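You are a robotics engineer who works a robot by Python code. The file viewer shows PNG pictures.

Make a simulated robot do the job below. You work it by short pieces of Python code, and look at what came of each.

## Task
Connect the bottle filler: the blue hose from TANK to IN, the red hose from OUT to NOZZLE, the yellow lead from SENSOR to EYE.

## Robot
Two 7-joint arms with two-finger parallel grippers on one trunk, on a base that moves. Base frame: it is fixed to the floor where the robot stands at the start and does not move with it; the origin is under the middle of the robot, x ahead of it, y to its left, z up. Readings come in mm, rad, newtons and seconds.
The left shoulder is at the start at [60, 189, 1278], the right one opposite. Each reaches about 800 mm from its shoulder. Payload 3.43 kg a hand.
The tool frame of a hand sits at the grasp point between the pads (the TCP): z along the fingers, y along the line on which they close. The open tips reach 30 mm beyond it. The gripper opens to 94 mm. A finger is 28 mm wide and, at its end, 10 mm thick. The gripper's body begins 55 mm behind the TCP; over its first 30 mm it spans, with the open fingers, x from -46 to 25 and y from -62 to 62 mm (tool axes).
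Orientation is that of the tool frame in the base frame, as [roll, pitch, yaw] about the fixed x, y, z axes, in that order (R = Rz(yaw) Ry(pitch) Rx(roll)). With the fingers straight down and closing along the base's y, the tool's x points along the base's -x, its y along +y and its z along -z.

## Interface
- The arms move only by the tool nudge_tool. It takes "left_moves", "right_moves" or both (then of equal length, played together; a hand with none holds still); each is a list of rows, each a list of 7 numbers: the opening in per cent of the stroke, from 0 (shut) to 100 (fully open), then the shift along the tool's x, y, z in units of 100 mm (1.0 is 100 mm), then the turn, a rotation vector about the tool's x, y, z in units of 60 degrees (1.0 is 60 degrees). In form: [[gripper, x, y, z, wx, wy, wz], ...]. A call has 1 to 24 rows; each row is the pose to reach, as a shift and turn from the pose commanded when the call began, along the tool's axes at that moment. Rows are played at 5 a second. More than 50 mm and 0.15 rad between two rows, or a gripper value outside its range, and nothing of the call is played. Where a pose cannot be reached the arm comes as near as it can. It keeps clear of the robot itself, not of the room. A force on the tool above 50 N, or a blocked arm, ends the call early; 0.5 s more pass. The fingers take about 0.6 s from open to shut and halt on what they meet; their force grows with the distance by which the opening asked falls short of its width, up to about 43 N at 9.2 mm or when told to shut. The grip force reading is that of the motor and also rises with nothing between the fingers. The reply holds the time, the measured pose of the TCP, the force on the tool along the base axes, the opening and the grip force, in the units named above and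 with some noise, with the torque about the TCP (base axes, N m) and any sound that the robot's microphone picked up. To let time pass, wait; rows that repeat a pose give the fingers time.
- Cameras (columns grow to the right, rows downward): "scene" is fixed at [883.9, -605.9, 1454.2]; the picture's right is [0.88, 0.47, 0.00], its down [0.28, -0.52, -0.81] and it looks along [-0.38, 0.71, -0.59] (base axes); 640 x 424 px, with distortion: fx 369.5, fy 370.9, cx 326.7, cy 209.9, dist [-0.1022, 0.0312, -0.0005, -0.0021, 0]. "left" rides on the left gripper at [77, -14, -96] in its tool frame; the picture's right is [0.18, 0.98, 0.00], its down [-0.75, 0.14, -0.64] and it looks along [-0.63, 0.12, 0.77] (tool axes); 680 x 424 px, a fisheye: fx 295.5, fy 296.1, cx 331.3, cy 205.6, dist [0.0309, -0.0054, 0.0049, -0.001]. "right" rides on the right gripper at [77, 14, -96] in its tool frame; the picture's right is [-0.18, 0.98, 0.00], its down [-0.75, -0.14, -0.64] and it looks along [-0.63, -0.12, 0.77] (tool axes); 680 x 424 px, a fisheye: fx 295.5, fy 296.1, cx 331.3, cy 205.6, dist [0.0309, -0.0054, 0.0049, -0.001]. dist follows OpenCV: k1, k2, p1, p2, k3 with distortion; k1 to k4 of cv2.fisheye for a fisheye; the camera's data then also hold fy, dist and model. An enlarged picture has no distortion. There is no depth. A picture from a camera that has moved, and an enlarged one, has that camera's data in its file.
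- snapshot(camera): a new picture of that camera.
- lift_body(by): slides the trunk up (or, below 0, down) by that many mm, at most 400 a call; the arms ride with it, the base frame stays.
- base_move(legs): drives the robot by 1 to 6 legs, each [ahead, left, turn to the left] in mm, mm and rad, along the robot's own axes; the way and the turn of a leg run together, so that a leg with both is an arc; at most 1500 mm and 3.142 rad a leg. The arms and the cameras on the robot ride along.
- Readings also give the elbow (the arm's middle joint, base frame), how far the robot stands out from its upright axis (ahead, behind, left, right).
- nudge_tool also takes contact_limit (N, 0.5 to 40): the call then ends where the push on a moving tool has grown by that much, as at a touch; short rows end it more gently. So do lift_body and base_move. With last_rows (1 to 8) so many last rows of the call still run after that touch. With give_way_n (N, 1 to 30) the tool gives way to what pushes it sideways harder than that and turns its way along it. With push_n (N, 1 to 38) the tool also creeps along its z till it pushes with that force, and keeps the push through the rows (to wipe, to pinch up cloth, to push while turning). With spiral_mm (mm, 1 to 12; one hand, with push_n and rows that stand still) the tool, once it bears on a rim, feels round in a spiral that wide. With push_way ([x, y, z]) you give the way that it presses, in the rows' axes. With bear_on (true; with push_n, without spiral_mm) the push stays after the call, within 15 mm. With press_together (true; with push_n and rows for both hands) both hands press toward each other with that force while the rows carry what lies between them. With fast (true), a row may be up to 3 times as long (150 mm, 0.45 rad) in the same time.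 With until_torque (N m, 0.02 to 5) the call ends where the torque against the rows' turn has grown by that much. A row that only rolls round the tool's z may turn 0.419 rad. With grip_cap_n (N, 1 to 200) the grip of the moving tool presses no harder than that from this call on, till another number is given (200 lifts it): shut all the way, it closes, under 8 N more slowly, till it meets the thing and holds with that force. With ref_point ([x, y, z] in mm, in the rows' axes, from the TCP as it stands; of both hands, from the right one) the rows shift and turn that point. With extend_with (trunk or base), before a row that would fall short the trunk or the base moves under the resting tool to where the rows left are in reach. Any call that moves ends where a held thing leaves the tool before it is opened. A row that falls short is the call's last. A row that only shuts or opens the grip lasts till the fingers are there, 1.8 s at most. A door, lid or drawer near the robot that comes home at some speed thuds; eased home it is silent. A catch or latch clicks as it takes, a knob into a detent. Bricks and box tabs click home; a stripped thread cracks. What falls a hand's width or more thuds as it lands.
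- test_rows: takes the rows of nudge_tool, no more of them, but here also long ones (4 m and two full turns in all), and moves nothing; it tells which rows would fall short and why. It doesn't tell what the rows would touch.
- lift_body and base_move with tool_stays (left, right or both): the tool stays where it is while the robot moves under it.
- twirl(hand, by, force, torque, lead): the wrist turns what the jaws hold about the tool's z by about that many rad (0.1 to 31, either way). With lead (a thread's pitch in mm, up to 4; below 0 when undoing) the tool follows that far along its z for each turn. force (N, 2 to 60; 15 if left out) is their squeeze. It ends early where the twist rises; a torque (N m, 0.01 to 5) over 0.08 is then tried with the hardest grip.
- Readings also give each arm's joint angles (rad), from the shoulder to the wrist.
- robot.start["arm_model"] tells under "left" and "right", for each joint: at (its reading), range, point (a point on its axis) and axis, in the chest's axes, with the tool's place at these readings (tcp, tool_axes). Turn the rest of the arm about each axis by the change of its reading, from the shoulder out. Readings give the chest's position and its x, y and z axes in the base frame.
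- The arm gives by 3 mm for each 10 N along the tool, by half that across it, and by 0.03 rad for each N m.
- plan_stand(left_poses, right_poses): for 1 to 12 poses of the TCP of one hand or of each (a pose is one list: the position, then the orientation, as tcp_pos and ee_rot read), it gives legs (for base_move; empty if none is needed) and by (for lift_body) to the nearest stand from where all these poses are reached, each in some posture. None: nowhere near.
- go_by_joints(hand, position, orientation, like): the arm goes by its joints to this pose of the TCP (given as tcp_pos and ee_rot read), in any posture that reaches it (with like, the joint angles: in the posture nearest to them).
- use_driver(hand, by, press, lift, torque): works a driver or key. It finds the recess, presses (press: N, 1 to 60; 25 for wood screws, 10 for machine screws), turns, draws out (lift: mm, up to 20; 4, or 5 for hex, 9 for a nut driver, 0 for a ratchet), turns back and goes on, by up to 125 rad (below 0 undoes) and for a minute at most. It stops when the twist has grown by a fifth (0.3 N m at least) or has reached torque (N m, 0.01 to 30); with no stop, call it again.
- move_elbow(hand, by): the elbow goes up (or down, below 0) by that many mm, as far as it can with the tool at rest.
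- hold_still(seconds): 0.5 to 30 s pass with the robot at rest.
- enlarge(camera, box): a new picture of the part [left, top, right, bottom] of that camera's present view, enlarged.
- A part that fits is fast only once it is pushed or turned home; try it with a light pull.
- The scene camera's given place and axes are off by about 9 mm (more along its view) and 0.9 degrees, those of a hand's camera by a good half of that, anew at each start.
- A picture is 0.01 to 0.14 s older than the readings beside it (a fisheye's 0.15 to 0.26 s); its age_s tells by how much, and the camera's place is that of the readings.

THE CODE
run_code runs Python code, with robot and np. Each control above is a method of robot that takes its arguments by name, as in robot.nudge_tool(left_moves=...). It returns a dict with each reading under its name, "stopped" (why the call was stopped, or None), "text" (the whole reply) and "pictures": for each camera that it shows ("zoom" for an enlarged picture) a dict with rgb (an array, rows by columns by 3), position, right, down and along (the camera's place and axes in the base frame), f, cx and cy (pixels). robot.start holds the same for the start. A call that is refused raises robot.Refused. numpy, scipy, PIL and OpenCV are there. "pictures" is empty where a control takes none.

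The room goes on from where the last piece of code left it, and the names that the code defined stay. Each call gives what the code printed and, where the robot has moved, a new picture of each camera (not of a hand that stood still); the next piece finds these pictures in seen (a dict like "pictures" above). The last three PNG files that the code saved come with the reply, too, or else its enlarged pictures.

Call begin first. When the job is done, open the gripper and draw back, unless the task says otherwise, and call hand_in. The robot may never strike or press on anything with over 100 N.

Request:
begin()

```text
The code runs in /workdir/runs/start0.
clock: 0.0
left_tcp_pos: [350.9, 547.9, 1116.4]
left_ee_rot: [-3.138, -0.001, -3.141]
left_force: [-0.5, 0.0, 0.2]
left_wrist_torque: [0.01, 0.0, -0.02]
left_opening: 94.3
left_finger_force: 0.0
left_joint angles: [0.892, 0.747, 0.003, 1.588, 0.0, 0.801, -0.892]
left_elbow: [216.3, 376.1, 1488.1]
right_tcp_pos: [331.3, -113.7, 1132.0]
right_ee_rot: [-3.139, -0.001, -3.141]
right_force: [-0.1, -0.6, 0.2]
right_wrist_torque: [-0.01, -0.01, -0.02]
right_opening: 93.9
right_finger_force: 0.0
right_joint angles: [-0.267, 0.136, 0.332, 2.196, 0.0, 0.478, 0.265]
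right_elbow: [178.9, -159.8, 1561.3]
trunk travel left (down, up): [-850.0, 140.0]
robot x, y, heading: [0.8, -2.7, 0.0]
stands out: [404.0, 230.0, 610.0, 268.0]
chest position: [2.4, 2.6, 1276.9]
chest axes: [[1.0, 0.0, -0.0011], [0.0, 1.0, -0.0013], [0.0011, 0.0013, 1.0]]
at 0 s; pictures: scene, right, left
```

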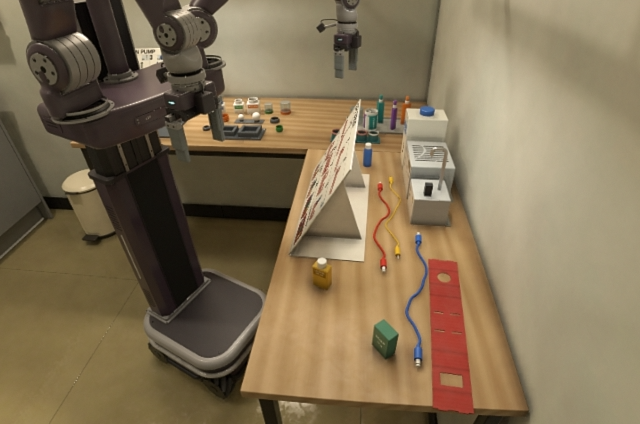

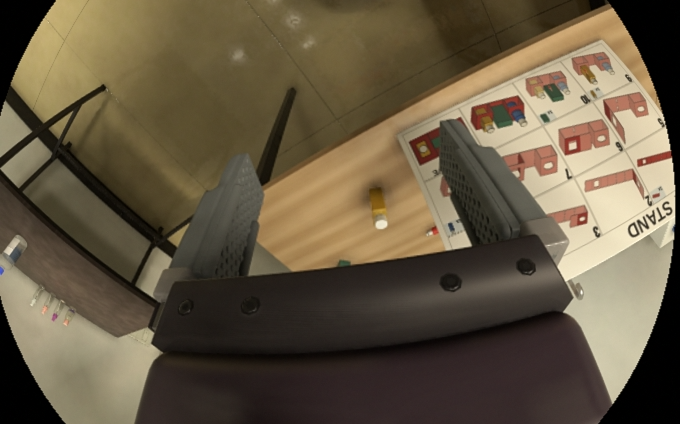

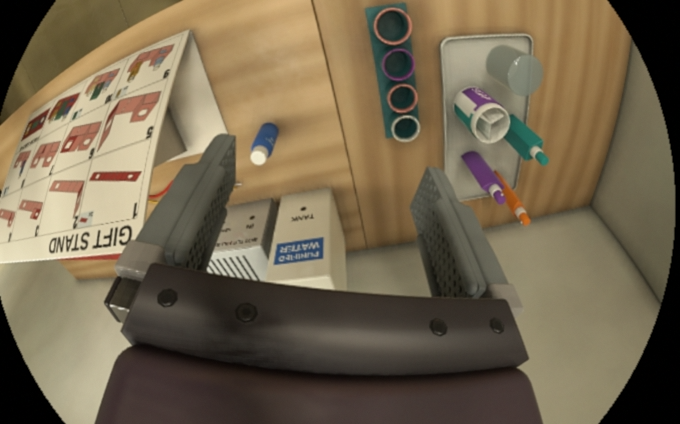

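```python
import numpy as np, cv2
from PIL import Image
print(robot.start.keys())
print(robot.start['arm_model'])
for k,v in robot.start['pictures'].items():
    print(k,{a:b for a,b in v.items() if a!='rgb'})
r=robot.enlarge(camera='scene',box=[350,90,510,250])
r=robot.enlarge(camera='scene',box=[340,160,500,400])
r=robot.enlarge(camera='scene',box=[260,80,500,300])
```

```text
dict_keys(['stopped', 'text', 'clock', 'left_tcp_pos', 'left_ee_rot', 'left_force', 'left_wrist_torque', 'left_opening', 'left_finger_force', 'left_joint angles', 'left_elbow', 'right_tcp_pos', 'right_ee_rot', 'right_force', 'right_wrist_torque', 'right_opening', 'right_finger_force', 'right_joint angles', 'right_elbow', 'trunk travel left (down, up)', 'robot x, y, heading', 'stands out', 'chest position', 'chest axes', 'pictures', 'arm_model'])
{'left': {'at': [0.89186, 0.74735, 0.00419, 1.5886, -0.00017, 0.80128, -0.89186], 'range': [[-2.25147, 2.25147], [-0.31416, 2.70526], [-0.45379, 1.65806], [0.03491, 2.56563], [-2.86234, 2.86234], [-2.00713, 0.95993], [-3.00197, 3.00197]], 'point': [[58.7, 187.3, -99.3], [58.5, 187.2, 0.7], [126.2, 271.0, 117.3], [210.0, 375.0, 209.9], [264.3, 442.2, 174.7], [347.4, 545.2, 47.0], [347.5, 545.3, -23.0]], 'axis': [[-0.0011, -0.0013, 1.0], [-0.7783, 0.6279, -0.0001], [-0.7783, 0.6279, -0.0001], [-0.7783, 0.6279, -0.0001], [-0.4519, -0.56, 0.6944], [-0.7783, 0.6279, 0.0], [-0.0013, -0.0015, 1.0]], 'slides': [False, False, False, False, False, False, False], 'tcp': [347.6, 545.5, -158.0], 'tool_axes': [[-1.0, 0.0001, -0.0013], [0.0001, 1.0, 0.0015], [0.0013, 0.0015, -1.0]]}, 'right': {'at': [-0.26669, 0.13648, 0.33109, 2.19597, 0.00035, 0.47805, 0.26616], 'range': [[-2.25147, 2.25147], [-0.31416, 2.70526], [-0.45379, 1.65806], [0.03491, 2.56563], [-2.86234, 2.86234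], [-2.00713, 0.95993], [-3.00197, 3.00197]], 'point': [[58.7, -190.4, -99.8], [58.5, -190.5, 0.2], [79.2, -185.0, 157.5], [177.9, -158.2, 283.8], [246.1, -139.5, 223.0], [328.0, -117.0, 59.8], [328.0, -116.9, -10.2]], 'axis': [[0.0011, 0.0013, -1.0], [-0.2635, 0.9647, 0.0009], [-0.2635, 0.9647, 0.0009], [-0.2635, 0.9647, 0.0009], [0.4449, 0.1224, -0.8872], [-0.2631, 0.9648, 0.0011], [0.0012, 0.0015, -1.0]], 'slides': [False, False, False, False, False, False, False], 'tcp': [328.2, -116.7, -145.2], 'tool_axes': [[-1.0, -0.0001, -0.0012], [-0.0001, 1.0, 0.0015], [0.0012, 0.0015, -1.0]]}}
scene {'position': array([ 883.9, -605.9, 1454.2]), 'right': array([0.8828, 0.4698, 0.    ]), 'down': array([ 0.2775, -0.5215, -0.8068]), 'along': array([-0.379 ,  0.7123, -0.5908]), 'f': 369.5, 'cx': 326.7, 'cy': 209.9, 'fy': 370.9, 'dist': array([-0.1022,  0.0312, -0.0005, -0.0021,  0.    ]), 'model': 'radial', 'age_s': 0.05}
right {'position': array([ 252.8,  -97.9, 1227.6]), 'right': array([1.856e-01, 9.826e-01, 1.000e-04]), 'down': array([ 0.7547, -0.1426,  0.6404]), 'along': array([ 0.6292, -0.1188, -0.768 ]), 'f': 295.5, 'cx': 331.3, 'cy': 205.6, 'fy': 296.1, 'dist': array([ 0.0309, -0.0054,  0.0049, -0.001 ]), 'model': 'fisheye', 'age_s': 0.208}
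left {'position': array([ 273.7,  534.4, 1213.1]), 'right': array([-1.831e-01,  9.831e-01,  6.000e-04]), 'down': array([0.755 , 0.1403, 0.6406]), 'along': array([ 0.6296,  0.1178, -0.7679]), 'f': 295.5, 'cx': 331.3, 'cy': 205.6, 'fy': 296.1, 'dist': array([ 0.0309, -0.0054,  0.0049, -0.001 ]), 'model': 'fisheye', 'age_s': 0.18}
at 0 s; pictures: 002_zoom.png, 003_zoom.png, 004_zoom.png
```

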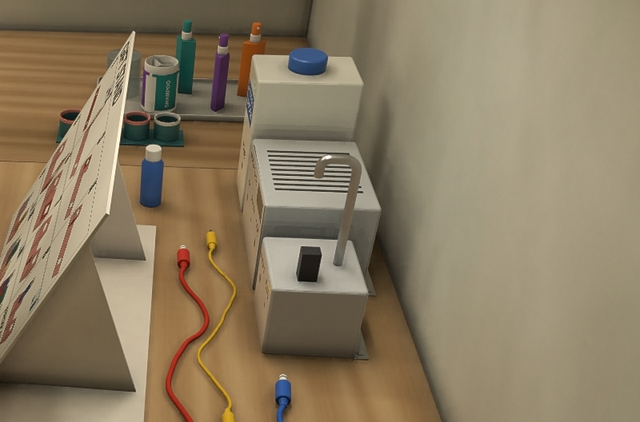

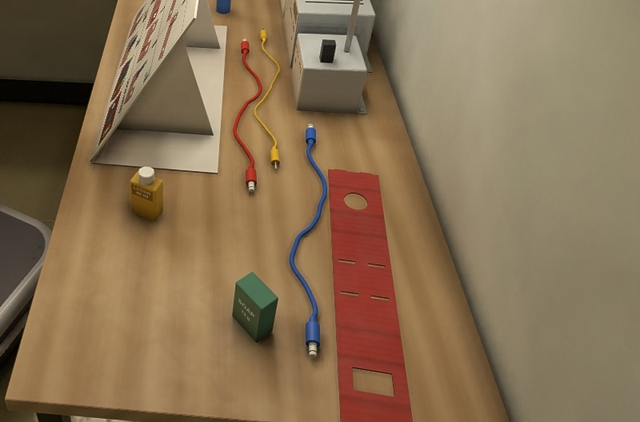

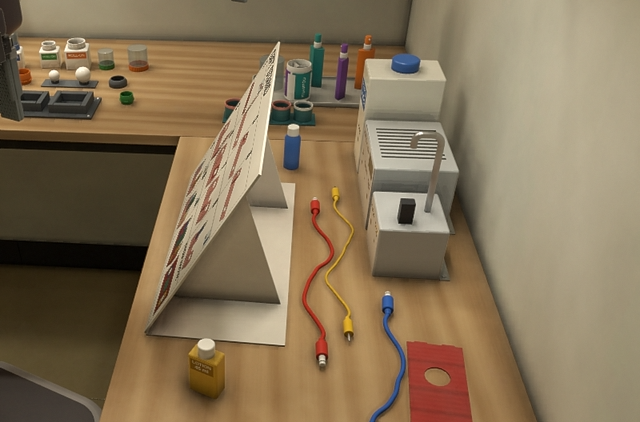

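```python
from scipy.spatial.transform import Rotation as Rot
np.set_printoptions(precision=3,suppress=True,linewidth=160)
def ray(c,uv):
    uv=np.array(uv,float).reshape(-1,1,2)
    K=np.array([[c['f'],0,c['cx']],[0,c.get('fy',c['f']),c['cy']],[0,0,1]])
    m=c.get('model')
    if m=='fisheye':
        n=cv2.fisheye.undistortPoints(uv,K,np.array(c['dist'],float))
    elif c.get('dist') is not None and np.any(np.array(c['dist'])!=0):
        n=cv2.undistortPointsIter(uv,K,np.array(c['dist'],float),None,None,(3,50,1e-9))
    else:
        n=cv2.undistortPoints(uv,K,None)
    n=n.reshape(-1,2)
    d=n[:,0:1]*np.array(c['right'])+n[:,1:2]*np.array(c['down'])+np.array(c['along'])
    d/=np.linalg.norm(d,axis=1,keepdims=True)
    return d[0] if len(d)==1 else d
def proj(c,P):
    P=np.array(P,float).reshape(-1,3)-np.array(c['position'])
    Q=np.stack([P@np.array(c['right']),P@np.array(c['down']),P@np.array(c['along'])],1)
    K=np.array([[c['f'],0,c['cx']],[0,c.get('fy',c['f']),c['cy']],[0,0,1]])
    if c.get('model')=='fisheye':
        r=np.hypot(Q[:,0],Q[:,1]);th=np.arctan2(r,Q[:,2]);k=c['dist']
        td=th*(1+k[0]*th**2+k[1]*th**4+k[2]*th**6+k[3]*th**8)
        s=td/np.maximum(r,1e-9)
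        o=np.stack([K[0,0]*Q[:,0]*s+K[0,2],K[1,1]*Q[:,1]*s+K[1,2]],1)
    else:
        D=np.array(c['dist'],float) if c.get('dist') is not None else np.zeros(5)
        o=cv2.projectPoints(Q,np.zeros(3),np.zeros(3),K,D)[0].reshape(-1,2)
    return o[0] if len(o)==1 else o
def onz(c,uv,z):
    d=ray(c,uv);p=np.array(c['position'])
    return p+d*((z-p[2])/d[...,2])[...,None]
def onplane(c,uv,p0,n):
    d=ray(c,uv);p=np.array(c['position'])
    return p+d*(((np.array(p0)-p)@n)/(d@n))[...,None]
def tri(obs):
    A=np.zeros((3,3));b=np.zeros(3);L=[]
    for c,uv in obs:
        d=ray(c,uv);M=np.eye(3)-np.outer(d,d);p=np.array(c['position']);A+=M;b+=M@p;L.append((M,p))
    X=np.linalg.solve(A,b)
    return X,np.array([np.linalg.norm(M@(X-p)) for M,p in L])
S0=robot.start['pictures']
print('amber cap',tri([(S0['scene'],(322.5,261)),(S0['right'],(381.5,224))]))
print('blue cap',tri([(S0['scene'],(368.5,144)),(S0['left'],(258,157))]))
print('sign top far',tri([(S0['scene'],(360,99)),(S0['left'],(137,251))]))
print('sign low near',tri([(S0['scene'],(291,253)),(S0['right'],(398,135))]))
print('sign low far',tri([(S0['scene'],(316,171)),(S0['left'],(189,31))]))
print('red end',tri([(S0['scene'],(383.5,270)),(S0['right'],(428,234))]))
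```

```text
amber cap (array([594.779, -79.548, 874.559]), array([1.85, 1.85]))
blue cap (array([472.442, 476.279, 892.58 ]), array([2.044, 2.044]))
sign top far (array([ 464.011,  403.139, 1072.456]), array([3.013, 3.013]))
sign low near (array([474.538, -31.56 , 805.457]), array([0.094, 0.094]))
sign low far (array([335.331, 350.498, 812.169]), array([1.702, 1.702]))
red end (array([707.959,  20.449, 808.986]), array([0.847, 0.847]))
at 0 s; pictures: none, as the robot has not moved
```

```python
c=S0['scene']
for n,uv in dict(tab_near_left=(241,392),tab_near_right=(529,414),tab_far_left=(306,150),tab_wall=(452,175)).items(): print(n,onz(c,uv,800))
TH=np.radians(20)
def T(P):
    P=np.array(P,float);R=Rot.from_euler('z',TH).as_matrix();return P@R
def B(P):
    P=np.array(P,float);R=Rot.from_euler('z',TH).as_matrix();return P@R.T
for n,(uv,z) in dict(tab_near_left=((241,392),800),tab_near_right=((529,414),800),tab_far_left=((306,150),800),
  signbase_nl=((290,256),800),signbase_nr=((365,261),800),signbase_fr=((369,174),800),
  red_far=((380,186),807),red_near=((383,264),807),yel_far=((391,181),807),yel_near=((397.5,250),807),blue_far=((418,239),807),blue_near=((418,353),807),
  fill_nl=((411,223),800),fill_nr=((448,225),800),green=((385,350),800),amber=((322,285),800),bluebottle=((367,165),800),card_n=((432,260),800)).items(): print(n,T(onz(c,uv,z)))
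print(T([464,403,1072]),T([474.5,-31.5,805]),T([0,0,0]),T([883.9,-605.9,1454]))
Image.fromarray(cv2.resize(S0['left']['rgb'],None,fx=2,fy=2,interpolation=cv2.INTER_CUBIC)).save('a.png')
```

```text
tab_near_left [ 589.841 -385.21   800.   ]
tab_near_right [1067.247 -186.453  800.   ]
tab_far_left [210.822 489.282 800.   ]
tab_wall [754.497 570.065 800.   ]
tab_near_left [ 422.519 -563.716  800.   ]
tab_near_right [ 939.113 -540.228  800.   ]
tab_far_left [365.453 387.669 800.   ]
signbase_nl [ 433.362 -197.706  800.   ]
signbase_nr [ 625.18  -189.314  800.   ]
signbase_fr [614.678 241.098 800.   ]
red_far [653.989 157.976 807.   ]
red_near [ 670.226 -201.259  807.   ]
yel_far [689.821 194.335 807.   ]
yel_near [ 706.726 -144.654  807.   ]
blue_far [762.55  -93.157 807.   ]
blue_near [ 744.909 -442.224  807.   ]
fill_nl [747.873 -16.078 800.   ]
fill_nr [854.306 -10.837 800.   ]
green [ 680.447 -438.718  800.   ]
amber [ 529.486 -283.909  800.   ]
bluebottle [604.596 303.426 800.   ]
card_n [ 795.452 -163.181  800.   ]
[ 573.851  219.999 1072.   ] [ 435.111 -191.889  805.   ] [0. 0. 0.] [ 623.364 -871.671 1454.   ]
at 0 s; pictures: a.png
```

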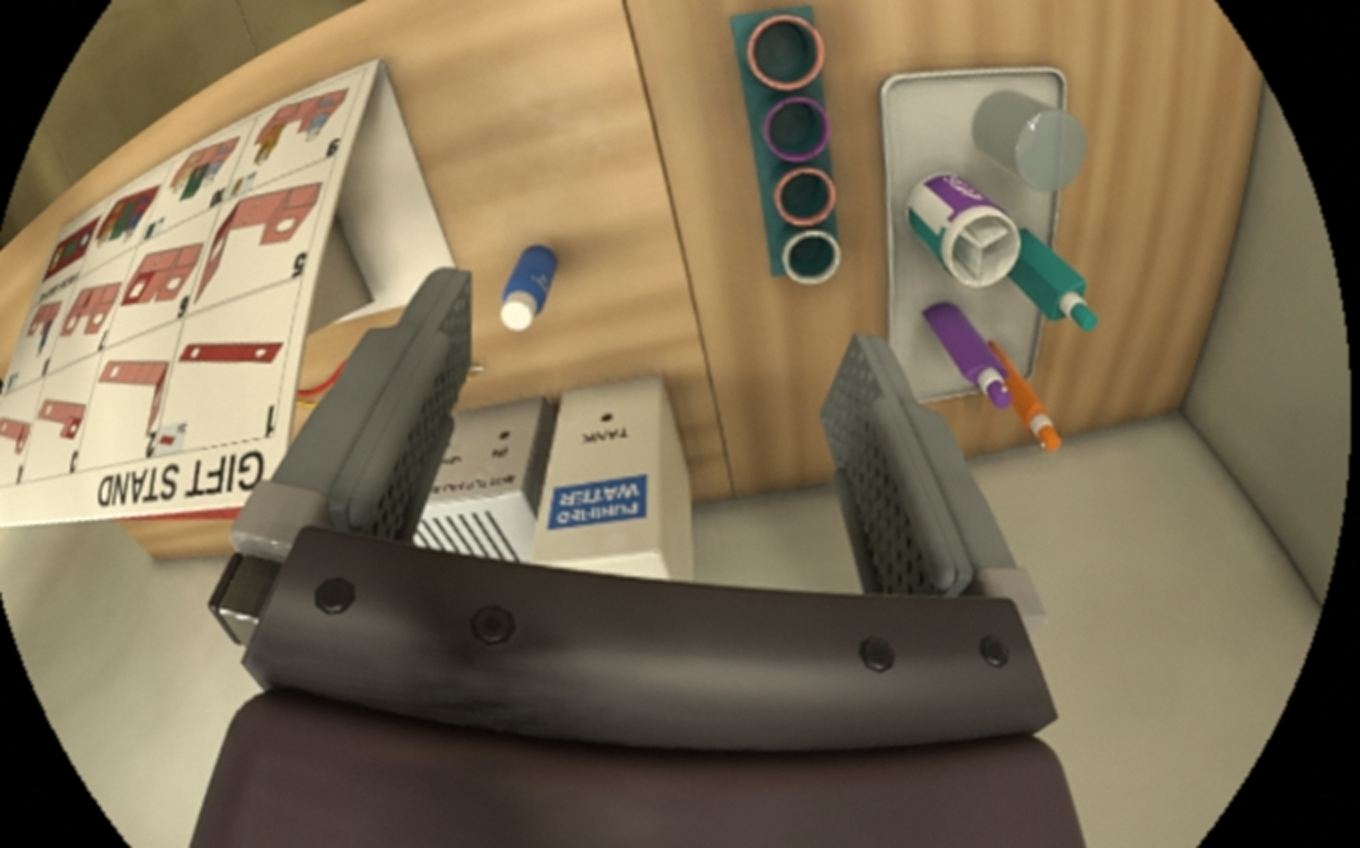

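```python
r=robot.enlarge(camera='scene',box=[290,0,410,90])
print({a:b for a,b in r['pictures']['zoom'].items() if a!='rgb'})
r=robot.enlarge(camera='scene',box=[100,0,300,170])
r=robot.enlarge(camera='left',box=[190,170,370,300])
```

```text
{'position': array([ 883.9, -605.9, 1454.2]), 'right': array([0.883, 0.47 , 0.   ]), 'down': array([ 0.278, -0.521, -0.807]), 'along': array([-0.379,  0.712, -0.591]), 'f': 1622.5, 'cx': 212.1, 'cy': 952.3, 'age_s': 0.05}
at 0 s; pictures: 005_zoom.png, 006_zoom.png, 007_zoom.png
```

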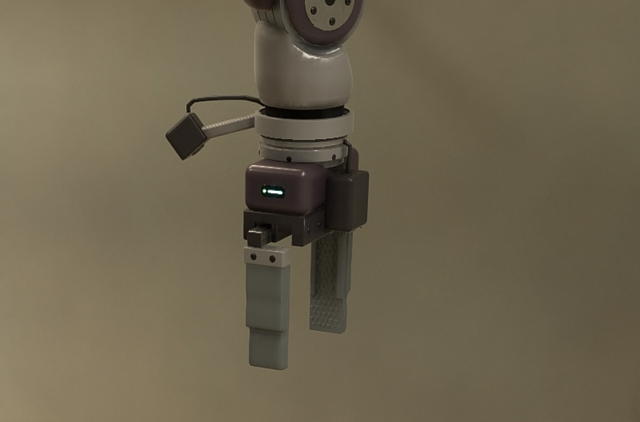

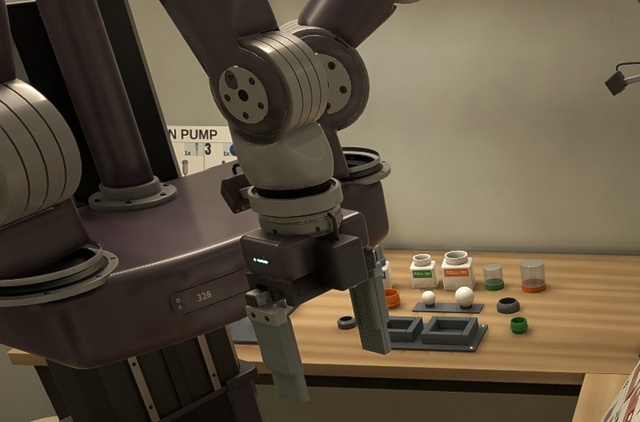

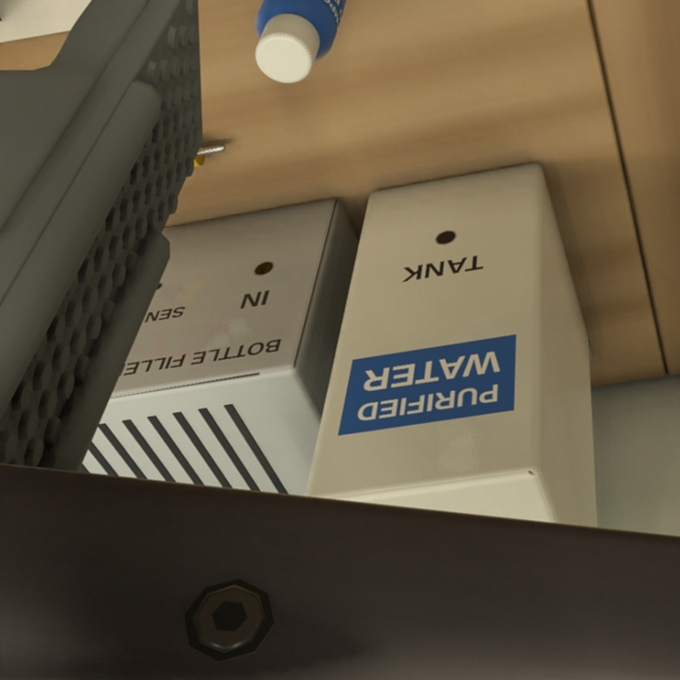

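```python
ST={'r':robot.start}
LOG=[]
def upd(r):
    if 'left_tcp_pos' in r or 'right_tcp_pos' in r:
        d=dict(ST['r']);d.update(r);ST['r']=d
    return r
def pose(h):
    r=ST['r'];return np.array(r[h+'_tcp_pos'],float),Rot.from_euler('xyz',r[h+'_ee_rot']).as_matrix()
def RT():
    return Rot.from_euler('z',TH).as_matrix()
R0=np.diag([-1.,1,-1])
def ori(yaw=0,tilt=0,roll=0):
    # table frame; yaw about vertical; tilt>0: fingers point forward (away from camera side); roll about forward axis
    return RT()@Rot.from_euler('z',yaw,degrees=True).as_matrix()@Rot.from_euler('x',roll,degrees=True).as_matrix()@Rot.from_euler('y',-tilt,degrees=True).as_matrix()@R0
GR={'left':100,'right':100}
def rows_to(h,way,step=40,astep=0.12,grip=None,base=None):
    p0,Rm=pose(h) if base is None else base
    g=GR[h] if grip is None else grip
    rows=[];pa,Ra=p0,Rm
    for pb,Rb in way:
        pb=np.array(pb,float)
        if Rb is None: Rb=Ra
        rv=Rot.from_matrix(Ra.T@Rb).as_rotvec()
        n=max(1,int(np.ceil(max(np.linalg.norm(pb-pa)/step,np.linalg.norm(rv)/astep))))
        for i in range(1,n+1):
            p=pa+(pb-pa)*i/n;Rr=Ra@Rot.from_rotvec(rv*i/n).as_matrix()
            rows.append([g,*(Rm.T@(p-p0)/100),*(Rot.from_matrix(Rm.T@Rr).as_rotvec()/(np.pi/3))])
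        pa,Ra=pb,Rb
    return [[float(x) for x in r] for r in rows]
def show(h):
    r=ST['r'];p,Rm=pose(h)
    Rt=RT().T@Rm
    print(h,'t=%.1f'%r['clock'],'T',T(p).round(1),'z',Rt[:,2].round(3),'x',Rt[:,0].round(3),'F',T(r[h+'_force']).round(1),'open',r[h+'_opening'],'ff',r[h+'_finger_force'],'stop',r.get('stopped'))
def go(h,way,step=40,astep=0.12,grip=None,quiet=False,**kw):
    if grip is not None: GR[h]=grip
    rows=rows_to(h,way,step,astep)
    assert len(rows)<=24,len(rows)
    r=upd(robot.nudge_tool(**{h+'_moves':rows},**kw))
    if not quiet: show(h)
    return r
def goT(h,p,Rm=None,**kw): return go(h,[(B(p),Rm)],**kw)
def test(h,way):
    rows=rows_to(h,way,step=150,astep=0.5)
    return robot.test_rows(**{h+'_moves':rows})['text']
r=upd(robot.lift_body(by=90));print(r['text'])
```

```text
clock: 1.6
left_tcp_pos: [349.8, 549.0, 1206.4]
left_ee_rot: [-3.138, -0.001, -3.141]
left_force: [-0.7, 0.4, 0.1]
left_wrist_torque: [-0.01, 0.01, -0.03]
left_opening: 94.3
left_finger_force: 0.1
left_joint angles: [0.892, 0.745, 0.01, 1.581, 0.0, 0.805, -0.892]
left_elbow: [212.1, 379.6, 1573.7]
right_tcp_pos: [331.2, -113.6, 1221.2]
right_ee_rot: [-3.139, -0.001, -3.141]
right_force: [-0.5, -0.8, -0.1]
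right_wrist_torque: [-0.01, -0.04, 0.01]
right_opening: 93.9
right_finger_force: 0.1
right_joint angles: [-0.269, 0.145, 0.314, 2.204, -0.002, 0.48, 0.269]
right_elbow: [181.7, -154.4, 1649.2]
trunk travel left (down, up): [-940.0, 50.0]
robot x, y, heading: [0.8, -2.7, 0.0]
stands out: [404.0, 230.0, 611.0, 267.0]
chest position: [0.9, 1.9, 1367.3]
chest axes: [[1.0, 0.0, -0.0013], [0.0, 1.0, -0.0015], [0.0013, 0.0015, 1.0]]
at 2 s; pictures: scene, right, left
```

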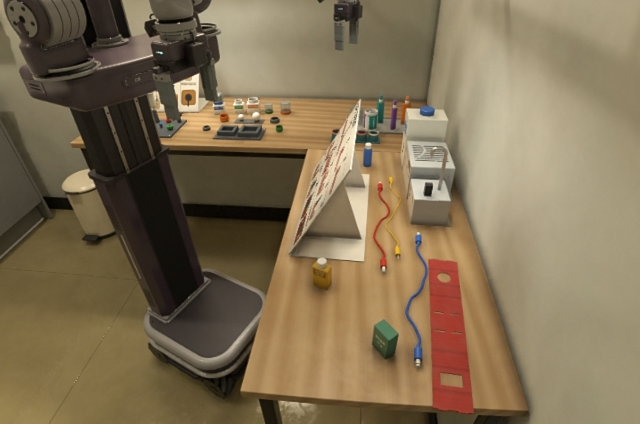

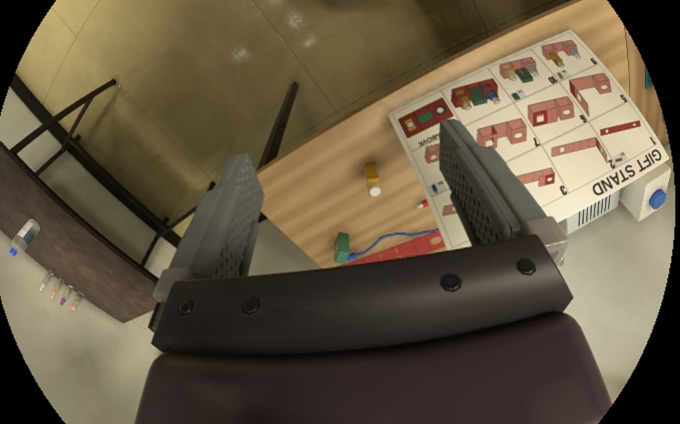

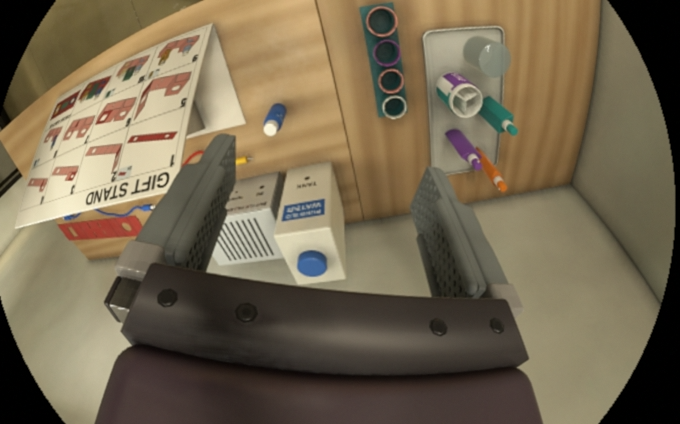

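```python
c=seen['scene']
for uv in [(145,322),(213,372),(262,300),(210,270)]: print(T(onz(c,uv,230)))
r=upd(robot.base_move(legs=[[0,0,float(TH)],[110,0,0]]));print(r['text'])
show('left');show('right')
```

```text
[-231.514  -78.464  230.   ]
[ 125.073 -239.82   230.   ]
[208.796 107.971 230.   ]
[-79.424 243.164 230.   ]
clock: 4.5
left_tcp_pos: [257.1, 671.1, 1205.5]
left_ee_rot: [-3.14, -0.006, -2.804]
left_force: [0.8, -0.1, 0.2]
left_wrist_torque: [-0.02, 0.02, -0.01]
left_opening: 94.3
left_finger_force: 0.1
left_joint angles: [0.89, 0.744, 0.01, 1.583, 0.0, 0.806, -0.89]
left_elbow: [180.7, 463.3, 1577.1]
right_tcp_pos: [458.5, 41.0, 1221.7]
right_ee_rot: [-3.141, -0.005, -2.804]
right_force: [-0.1, 0.2, -0.1]
right_wrist_torque: [0.0, 0.04, -0.01]
right_opening: 93.9
right_finger_force: 0.0
right_joint angles: [-0.267, 0.145, 0.312, 2.203, 0.0, 0.482, 0.267]
right_elbow: [327.3, -48.0, 1652.7]
trunk travel left (down, up): [-939.0, 51.0]
robot x, y, heading: [108.0, 40.3, 0.337]
stands out: [408.0, 260.0, 611.0, 267.0]
chest position: [110.2, 40.7, 1366.3]
chest axes: [[0.9434, 0.3316, -0.0036], [-0.3316, 0.9434, -0.0014], [0.0029, 0.0025, 1.0]]
left t=4.5 T [ 471.1  542.7 1205.5] z [-0.006 -0.002 -1.   ] x [-1.     0.011  0.006] F [ 0.7 -0.4  0.2] open 94.3 ff 0.1 stop None
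right t=4.5 T [ 444.9 -118.3 1221.7] z [-0.005 -0.001 -1.   ] x [-1.     0.011  0.005] F [-0.   0.2 -0.1] open 93.9 ff 0.0 stop None
at 4 s; pictures: scene, right, left
```

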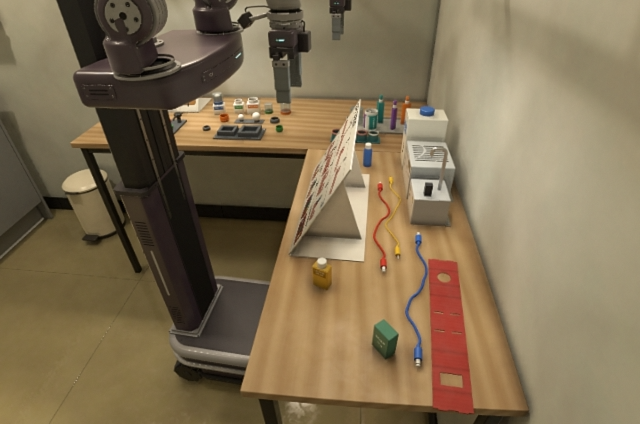

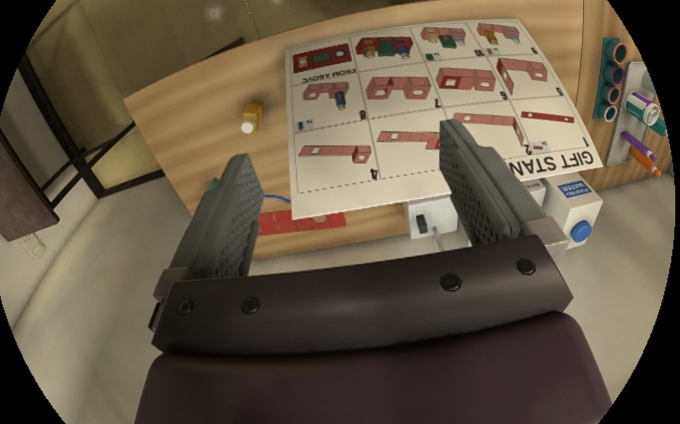

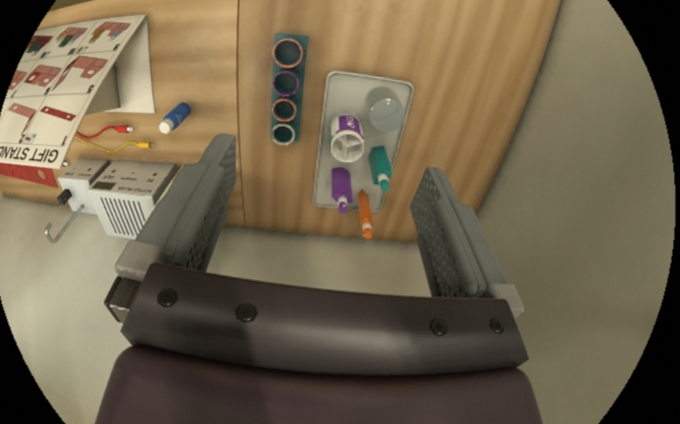

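```python
V={}
V['l1']=seen['left'];V['r1']=seen['right']
goT('right',[680,-60,1170],ori())
V['r2']=robot.snapshot(camera='right')['pictures']['right']
def sv(c,name='a.png',box=None,s=2):
    im=c['rgb']
    if box is not None: im=im[box[1]:box[3],box[0]:box[2]]
    Image.fromarray(cv2.resize(im,None,fx=s,fy=s,interpolation=cv2.INTER_CUBIC)).save(name)
sv(V['r2'])
print(ST['r']['right_joint angles'],T(ST['r']['right_elbow']))
```

```text
right t=6.4 T [ 675.9  -60.3 1171.6] z [-0.004 -0.005 -1.   ] x [-1.     0.002  0.004] F [-0.   0.2 -0.2] open 93.9 ff 0.0 stop None
[-0.262, 0.953, 0.073, 1.183, -0.002, 0.934, 0.255] [ 444.701 -119.929 1514.2  ]
at 6 s; pictures: scene, right, left, a.png
```

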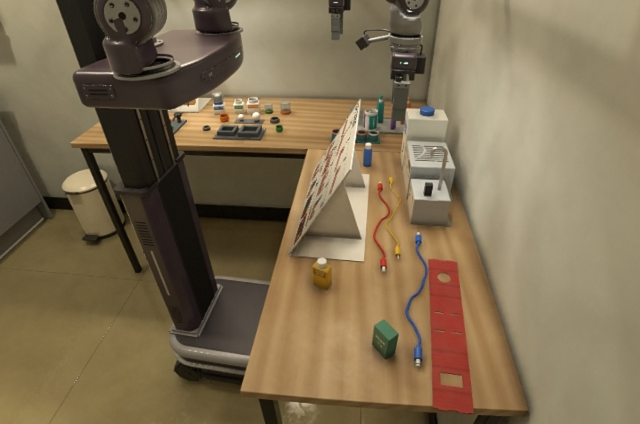

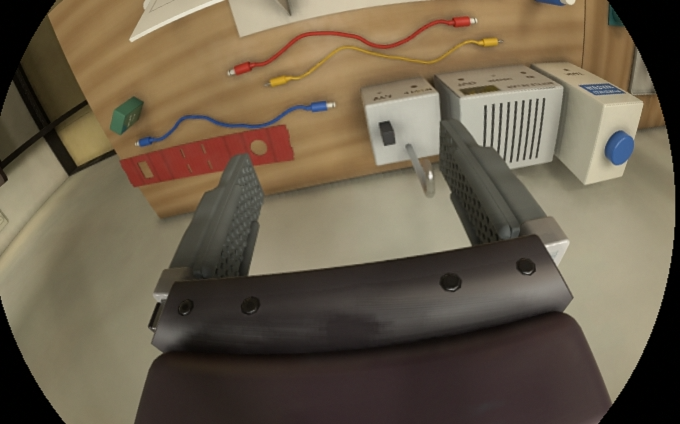

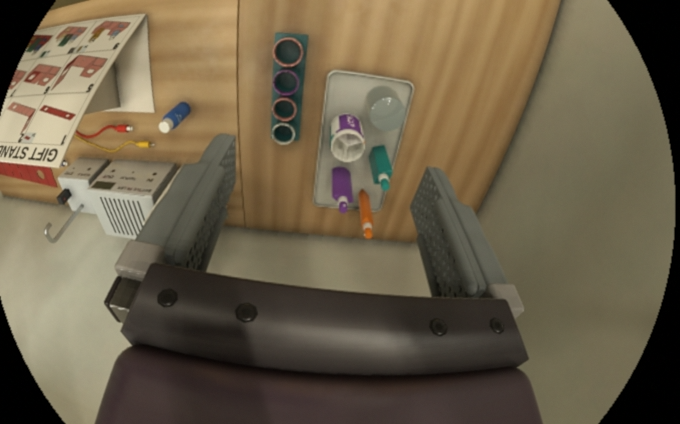

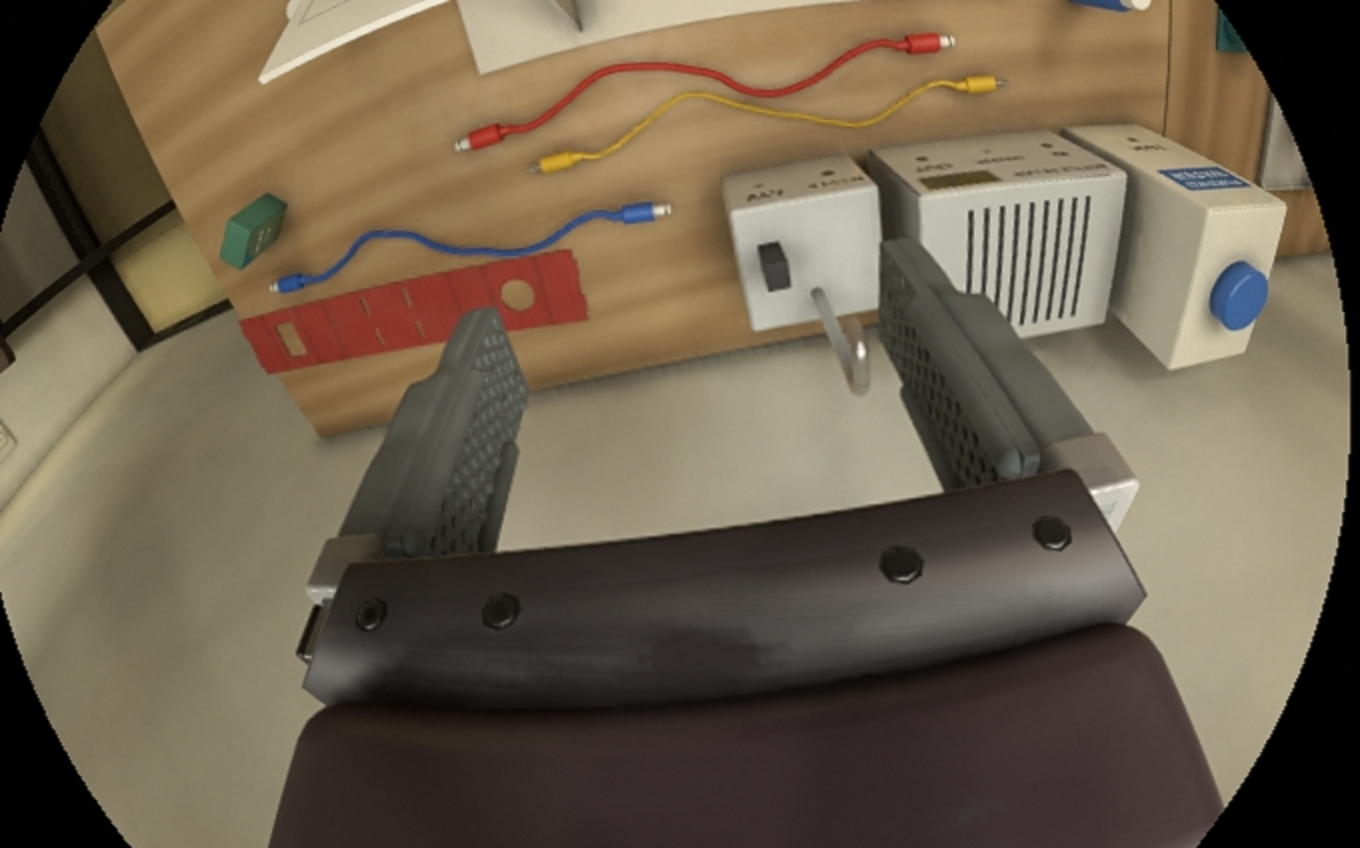

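```python
def zoom(cam,box):
    return robot.enlarge(camera=cam,box=[int(x) for x in box])['pictures']['zoom']
Z={}
Z['a']=zoom('right',[350,0,530,130])
Z['b']=zoom('right',[210,40,350,130])
Z['c']=zoom('right',[440,0,620,130])
for k in 'abc': print({a:b for a,b in Z[k].items() if a!='rgb'})
```

```text
{'position': array([ 578.2,  163.5, 1268.4]), 'right': array([-0.162,  0.987, -0.004]), 'down': array([0.759, 0.127, 0.638]), 'along': array([ 0.631,  0.1  , -0.77 ]), 'f': 762.5, 'cx': -49.5, 'cy': 815.9, 'age_s': 0.209}
{'position': array([ 578.2,  163.5, 1268.4]), 'right': array([-0.162,  0.987, -0.004]), 'down': array([0.759, 0.127, 0.638]), 'along': array([ 0.631,  0.1  , -0.77 ]), 'f': 1230.4, 'cx': 593.6, 'cy': 905.0, 'age_s': 0.209}
{'position': array([ 578.2,  163.5, 1268.4]), 'right': array([-0.162,  0.987, -0.004]), 'down': array([0.759, 0.127, 0.638]), 'along': array([ 0.631,  0.1  , -0.77 ]), 'f': 363.2, 'cx': -99.0, 'cy': 778.7, 'age_s': 0.209}
at 6 s; pictures: 015_zoom.png, 016_zoom.png, 017_zoom.png
```

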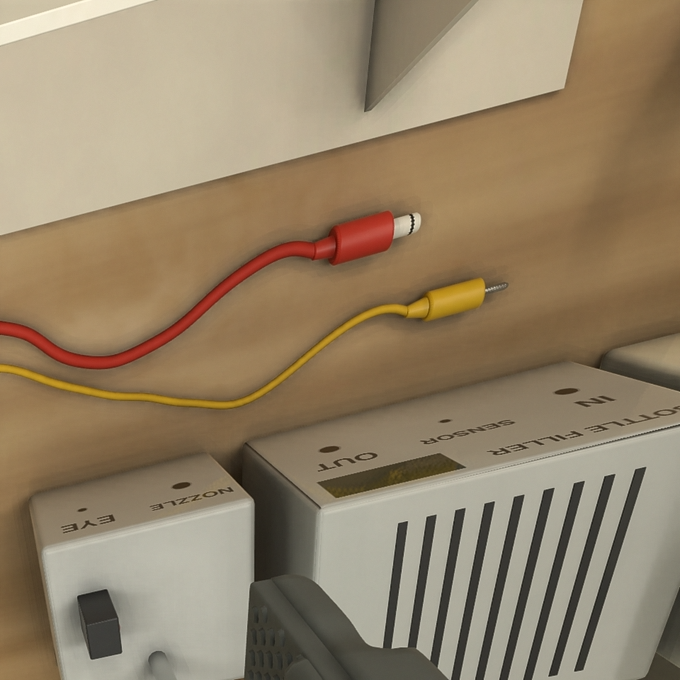

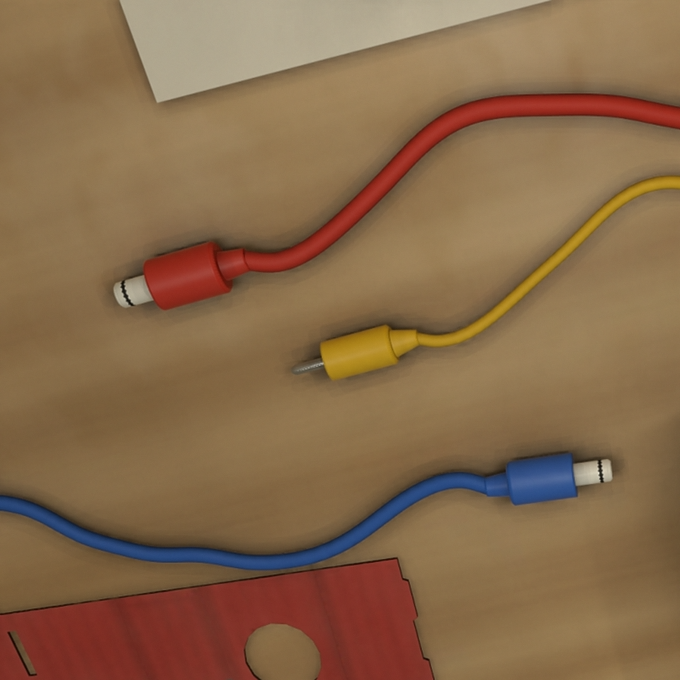

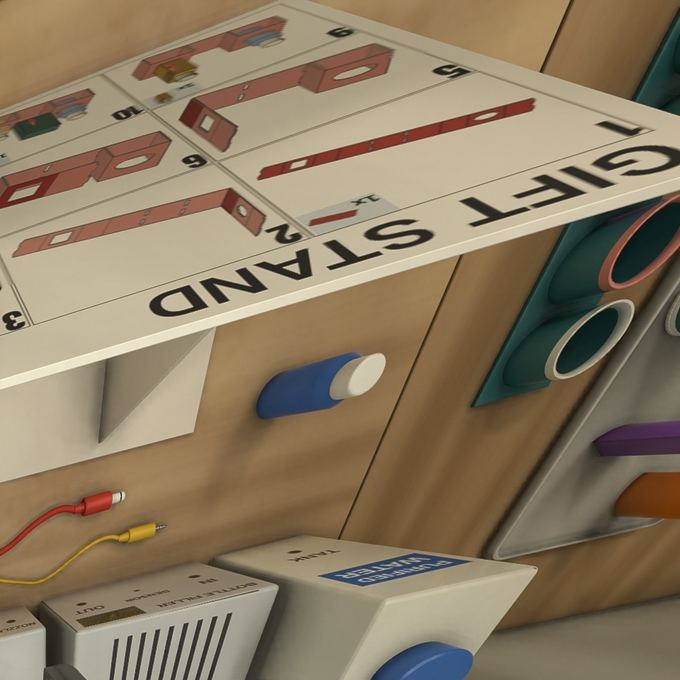

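```python
def tT(obs):
    X,e=tri(obs);return T(X).round(1),e.round(1)
print('sign top near',tT([(V['r1'],(293,218)),(V['r2'],(131,39)),(V['l1'],(-0,0))][:2]))
print('sign top near2',tT([(V['r1'],(293,218)),(V['r2'],(131,39)),(S0['scene'],(355,147))]))
print('sign top far',tT([(V['r1'],(598,167)),(V['l1'],(59,162)),(S0['scene'],(360,99))]))
Z['a_tcp']=pose('right')
goT('right',[680,130,1150],ori())
V['r3']=robot.snapshot(camera='right')['pictures']['right']
Z['d']=zoom('right',[200,20,360,150]);Z['e']=zoom('right',[340,0,500,130]);Z['d_tcp']=pose('right')
print(ST['r']['right_joint angles'],T(ST['r']['right_elbow']))
```

```text
sign top near (array([ 582.3, -190.6, 1066. ]), array([0.1, 0.1]))
sign top near2 (array([ 578.1, -175.3, 1093.7]), array([17.1,  7.3, 13.4]))
sign top far (array([ 576. ,  219.3, 1065.3]), array([6. , 4. , 7.1]))
right t=8.1 T [ 676.1   -7.2 1165.8] z [ 0.005  0.002 -1.   ] x [-1.    -0.006 -0.005] F [-0.1 -0.5  0.6] open 93.9 ff 0.1 stop None
[-0.354, 1.023, 0.045, 1.105, 0.002, 0.962, 0.339] [ 444.248  -91.351 1494.8  ]
at 8 s; pictures: scene, right, 020_zoom.png, 021_zoom.png
```

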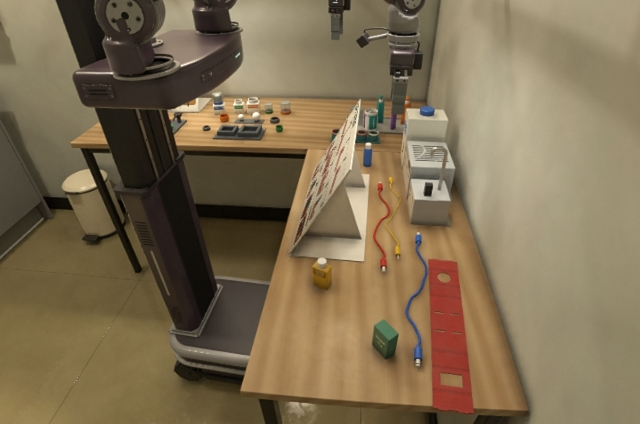

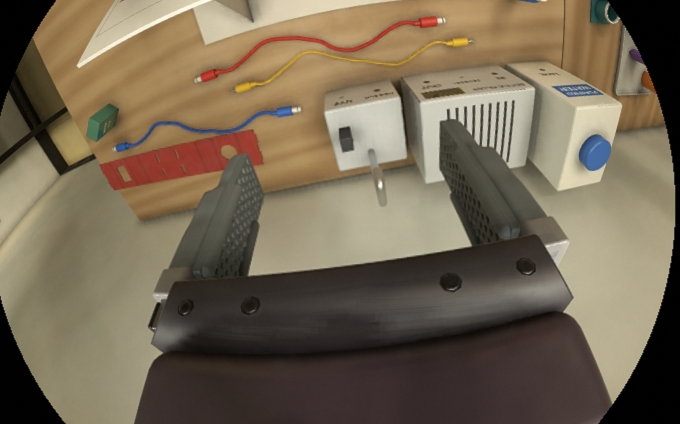

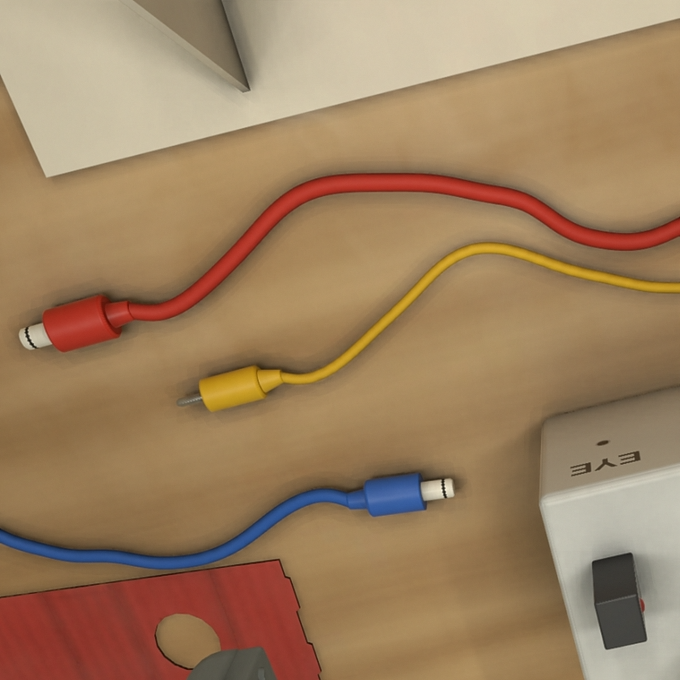

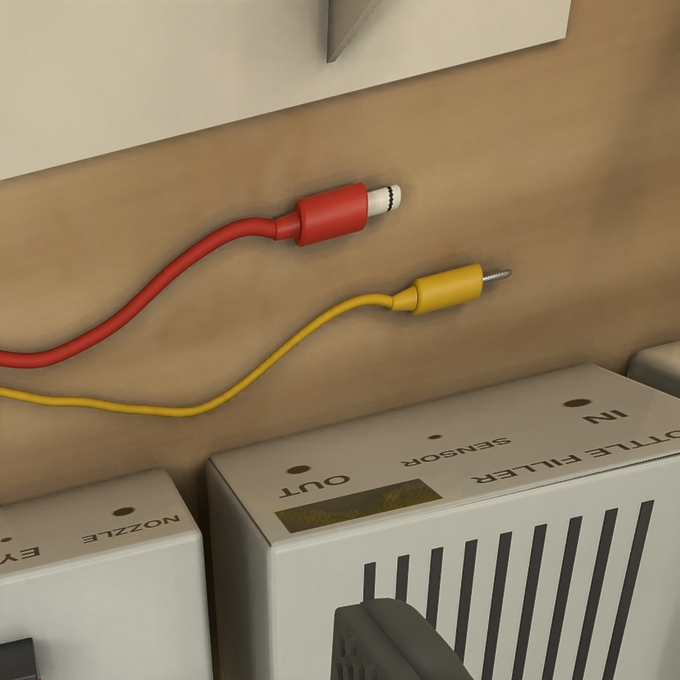

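```python
print(ST['r']['text'])
z1=zoom('scene',[60,0,340,280]);z2=zoom('scene',[130,200,354,424])
c=seen['scene']
for uv in [(172,333),(203,340),(222,290),(180,345),(240,368),(222,277)]: print(uv,T(onz(c,uv,250)))
for uv in [(288,55),(150,88),(440,12)]: print(T(onz(V['r1'],uv,800)))
```

```text
clock: 8.1
left_tcp_pos: [253.4, 669.8, 1207.0]
left_ee_rot: [-3.139, -0.003, -2.801]
left_force: [0.2, -0.7, -0.4]
left_wrist_torque: [-0.01, 0.01, 0.02]
left_opening: 94.3
left_finger_force: 0.0
left_joint angles: [0.892, 0.738, 0.012, 1.588, 0.0, 0.803, -0.892]
left_elbow: [179.4, 463.8, 1574.4]
right_tcp_pos: [637.8, 224.5, 1165.8]
right_ee_rot: [3.14, 0.005, -2.787]
right_force: [0.1, -0.5, 0.6]
right_wrist_torque: [-0.01, 0.03, 0.0]
right_opening: 93.9
right_finger_force: 0.1
right_joint angles: [-0.354, 1.023, 0.045, 1.105, 0.002, 0.962, 0.339]
right_elbow: [448.7, 66.1, 1494.8]
right hand out of reach, approached as far as the arm can: row 2 (row 2: joint 6 at its end (1 is at the shoulder); short by 23.0 mm and 0.0 rad)
right joints allow a turn about the tool's z of: [2.618, -3.316]
trunk travel left (down, up): [-939.0, 51.0]
robot x, y, heading: [107.8, 40.3, 0.337]
stands out: [613.0, 260.0, 610.0, 271.0]
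chest position: [106.7, 40.7, 1366.2]
chest axes: [[0.9434, 0.3317, -0.0019], [-0.3317, 0.9434, -0.0014], [0.0013, 0.002, 1.0]]
(172, 333) [ -85.311 -121.396  250.   ]
(203, 340) [  46.853 -131.12   250.   ]
(222, 290) [ 29.765 118.998 250.   ]
(180, 345) [ -30.782 -166.333  250.   ]
(240, 368) [ 222.552 -219.932  250.   ]
(222, 277) [  2.393 191.862 250.   ]
[ 448.062 -195.177  800.   ]
[ 427.336 -478.322  800.   ]
[413.637  71.082 800.   ]
at 8 s; pictures: 023_zoom.png, 024_zoom.png
```

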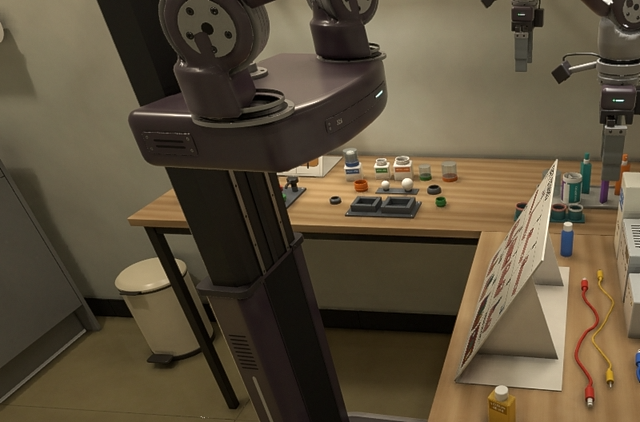

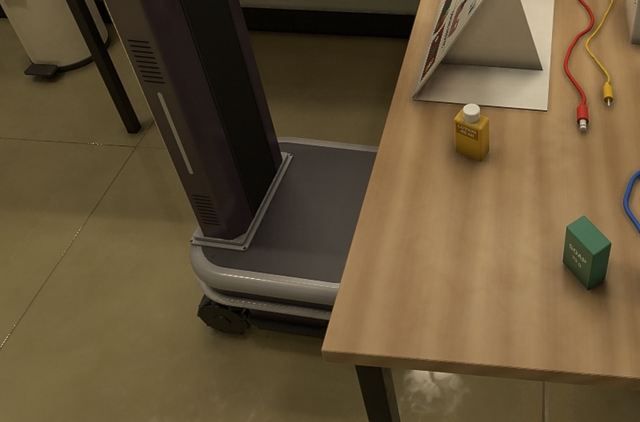

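```python
r=upd(robot.base_move(legs=[[230,0,0]],tool_stays='right'));print(r['text'])
show('left');show('right')
```

```text
clock: 12.8
left_tcp_pos: [338.3, 700.3, 1206.4]
left_ee_rot: [-3.139, -0.003, -2.803]
left_force: [-0.1, -0.4, -0.1]
left_wrist_torque: [0.0, 0.0, 0.01]
left_opening: 94.3
left_finger_force: 0.2
left_joint angles: [0.892, 0.74, 0.01, 1.587, 0.0, 0.805, -0.892]
left_elbow: [262.3, 490.3, 1577.7]
right_tcp_pos: [637.7, 222.4, 1163.8]
right_ee_rot: [3.14, 0.003, -2.79]
right_force: [1.4, 0.3, 1.1]
right_wrist_torque: [-0.01, -0.01, -0.01]
right_opening: 93.9
right_finger_force: 0.0
right_joint angles: [-0.424, 0.712, 0.209, 1.522, 0.002, 0.693, 0.407]
right_elbow: [488.5, 81.8, 1555.8]
trunk travel left (down, up): [-939.0, 51.0]
robot x, y, heading: [188.4, 62.1, 0.343]
stands out: [527.0, 265.0, 610.0, 273.0]
chest position: [190.6, 68.6, 1366.4]
chest axes: [[0.9438, 0.3304, -0.0017], [-0.3304, 0.9438, -0.0017], [0.0011, 0.0021, 1.0]]
stops so far: 1
stopped in leg 1: the robot was blocked (the scanner: something stands in an arm's way); the commanded pose is now the measured one
left t=12.8 T [ 557.4  542.4 1206.4] z [-0.003 -0.003 -1.   ] x [-1.     0.01   0.003] F [-0.2 -0.3 -0.1] open 94.3 ff 0.2 stop stopped in leg 1: the robot was blocked (the scanner: something stands in an arm's way); the commanded pose is now the measured one
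right t=12.8 T [ 675.3   -9.1 1163.8] z [ 0.003  0.002 -1.   ] x [-1.    -0.003 -0.003] F [ 1.4 -0.2  1.1] open 93.9 ff 0.0 stop stopped in leg 1: the robot was blocked (the scanner: something stands in an arm's way); the commanded pose is now the measured one
at 13 s; pictures: scene, left
```

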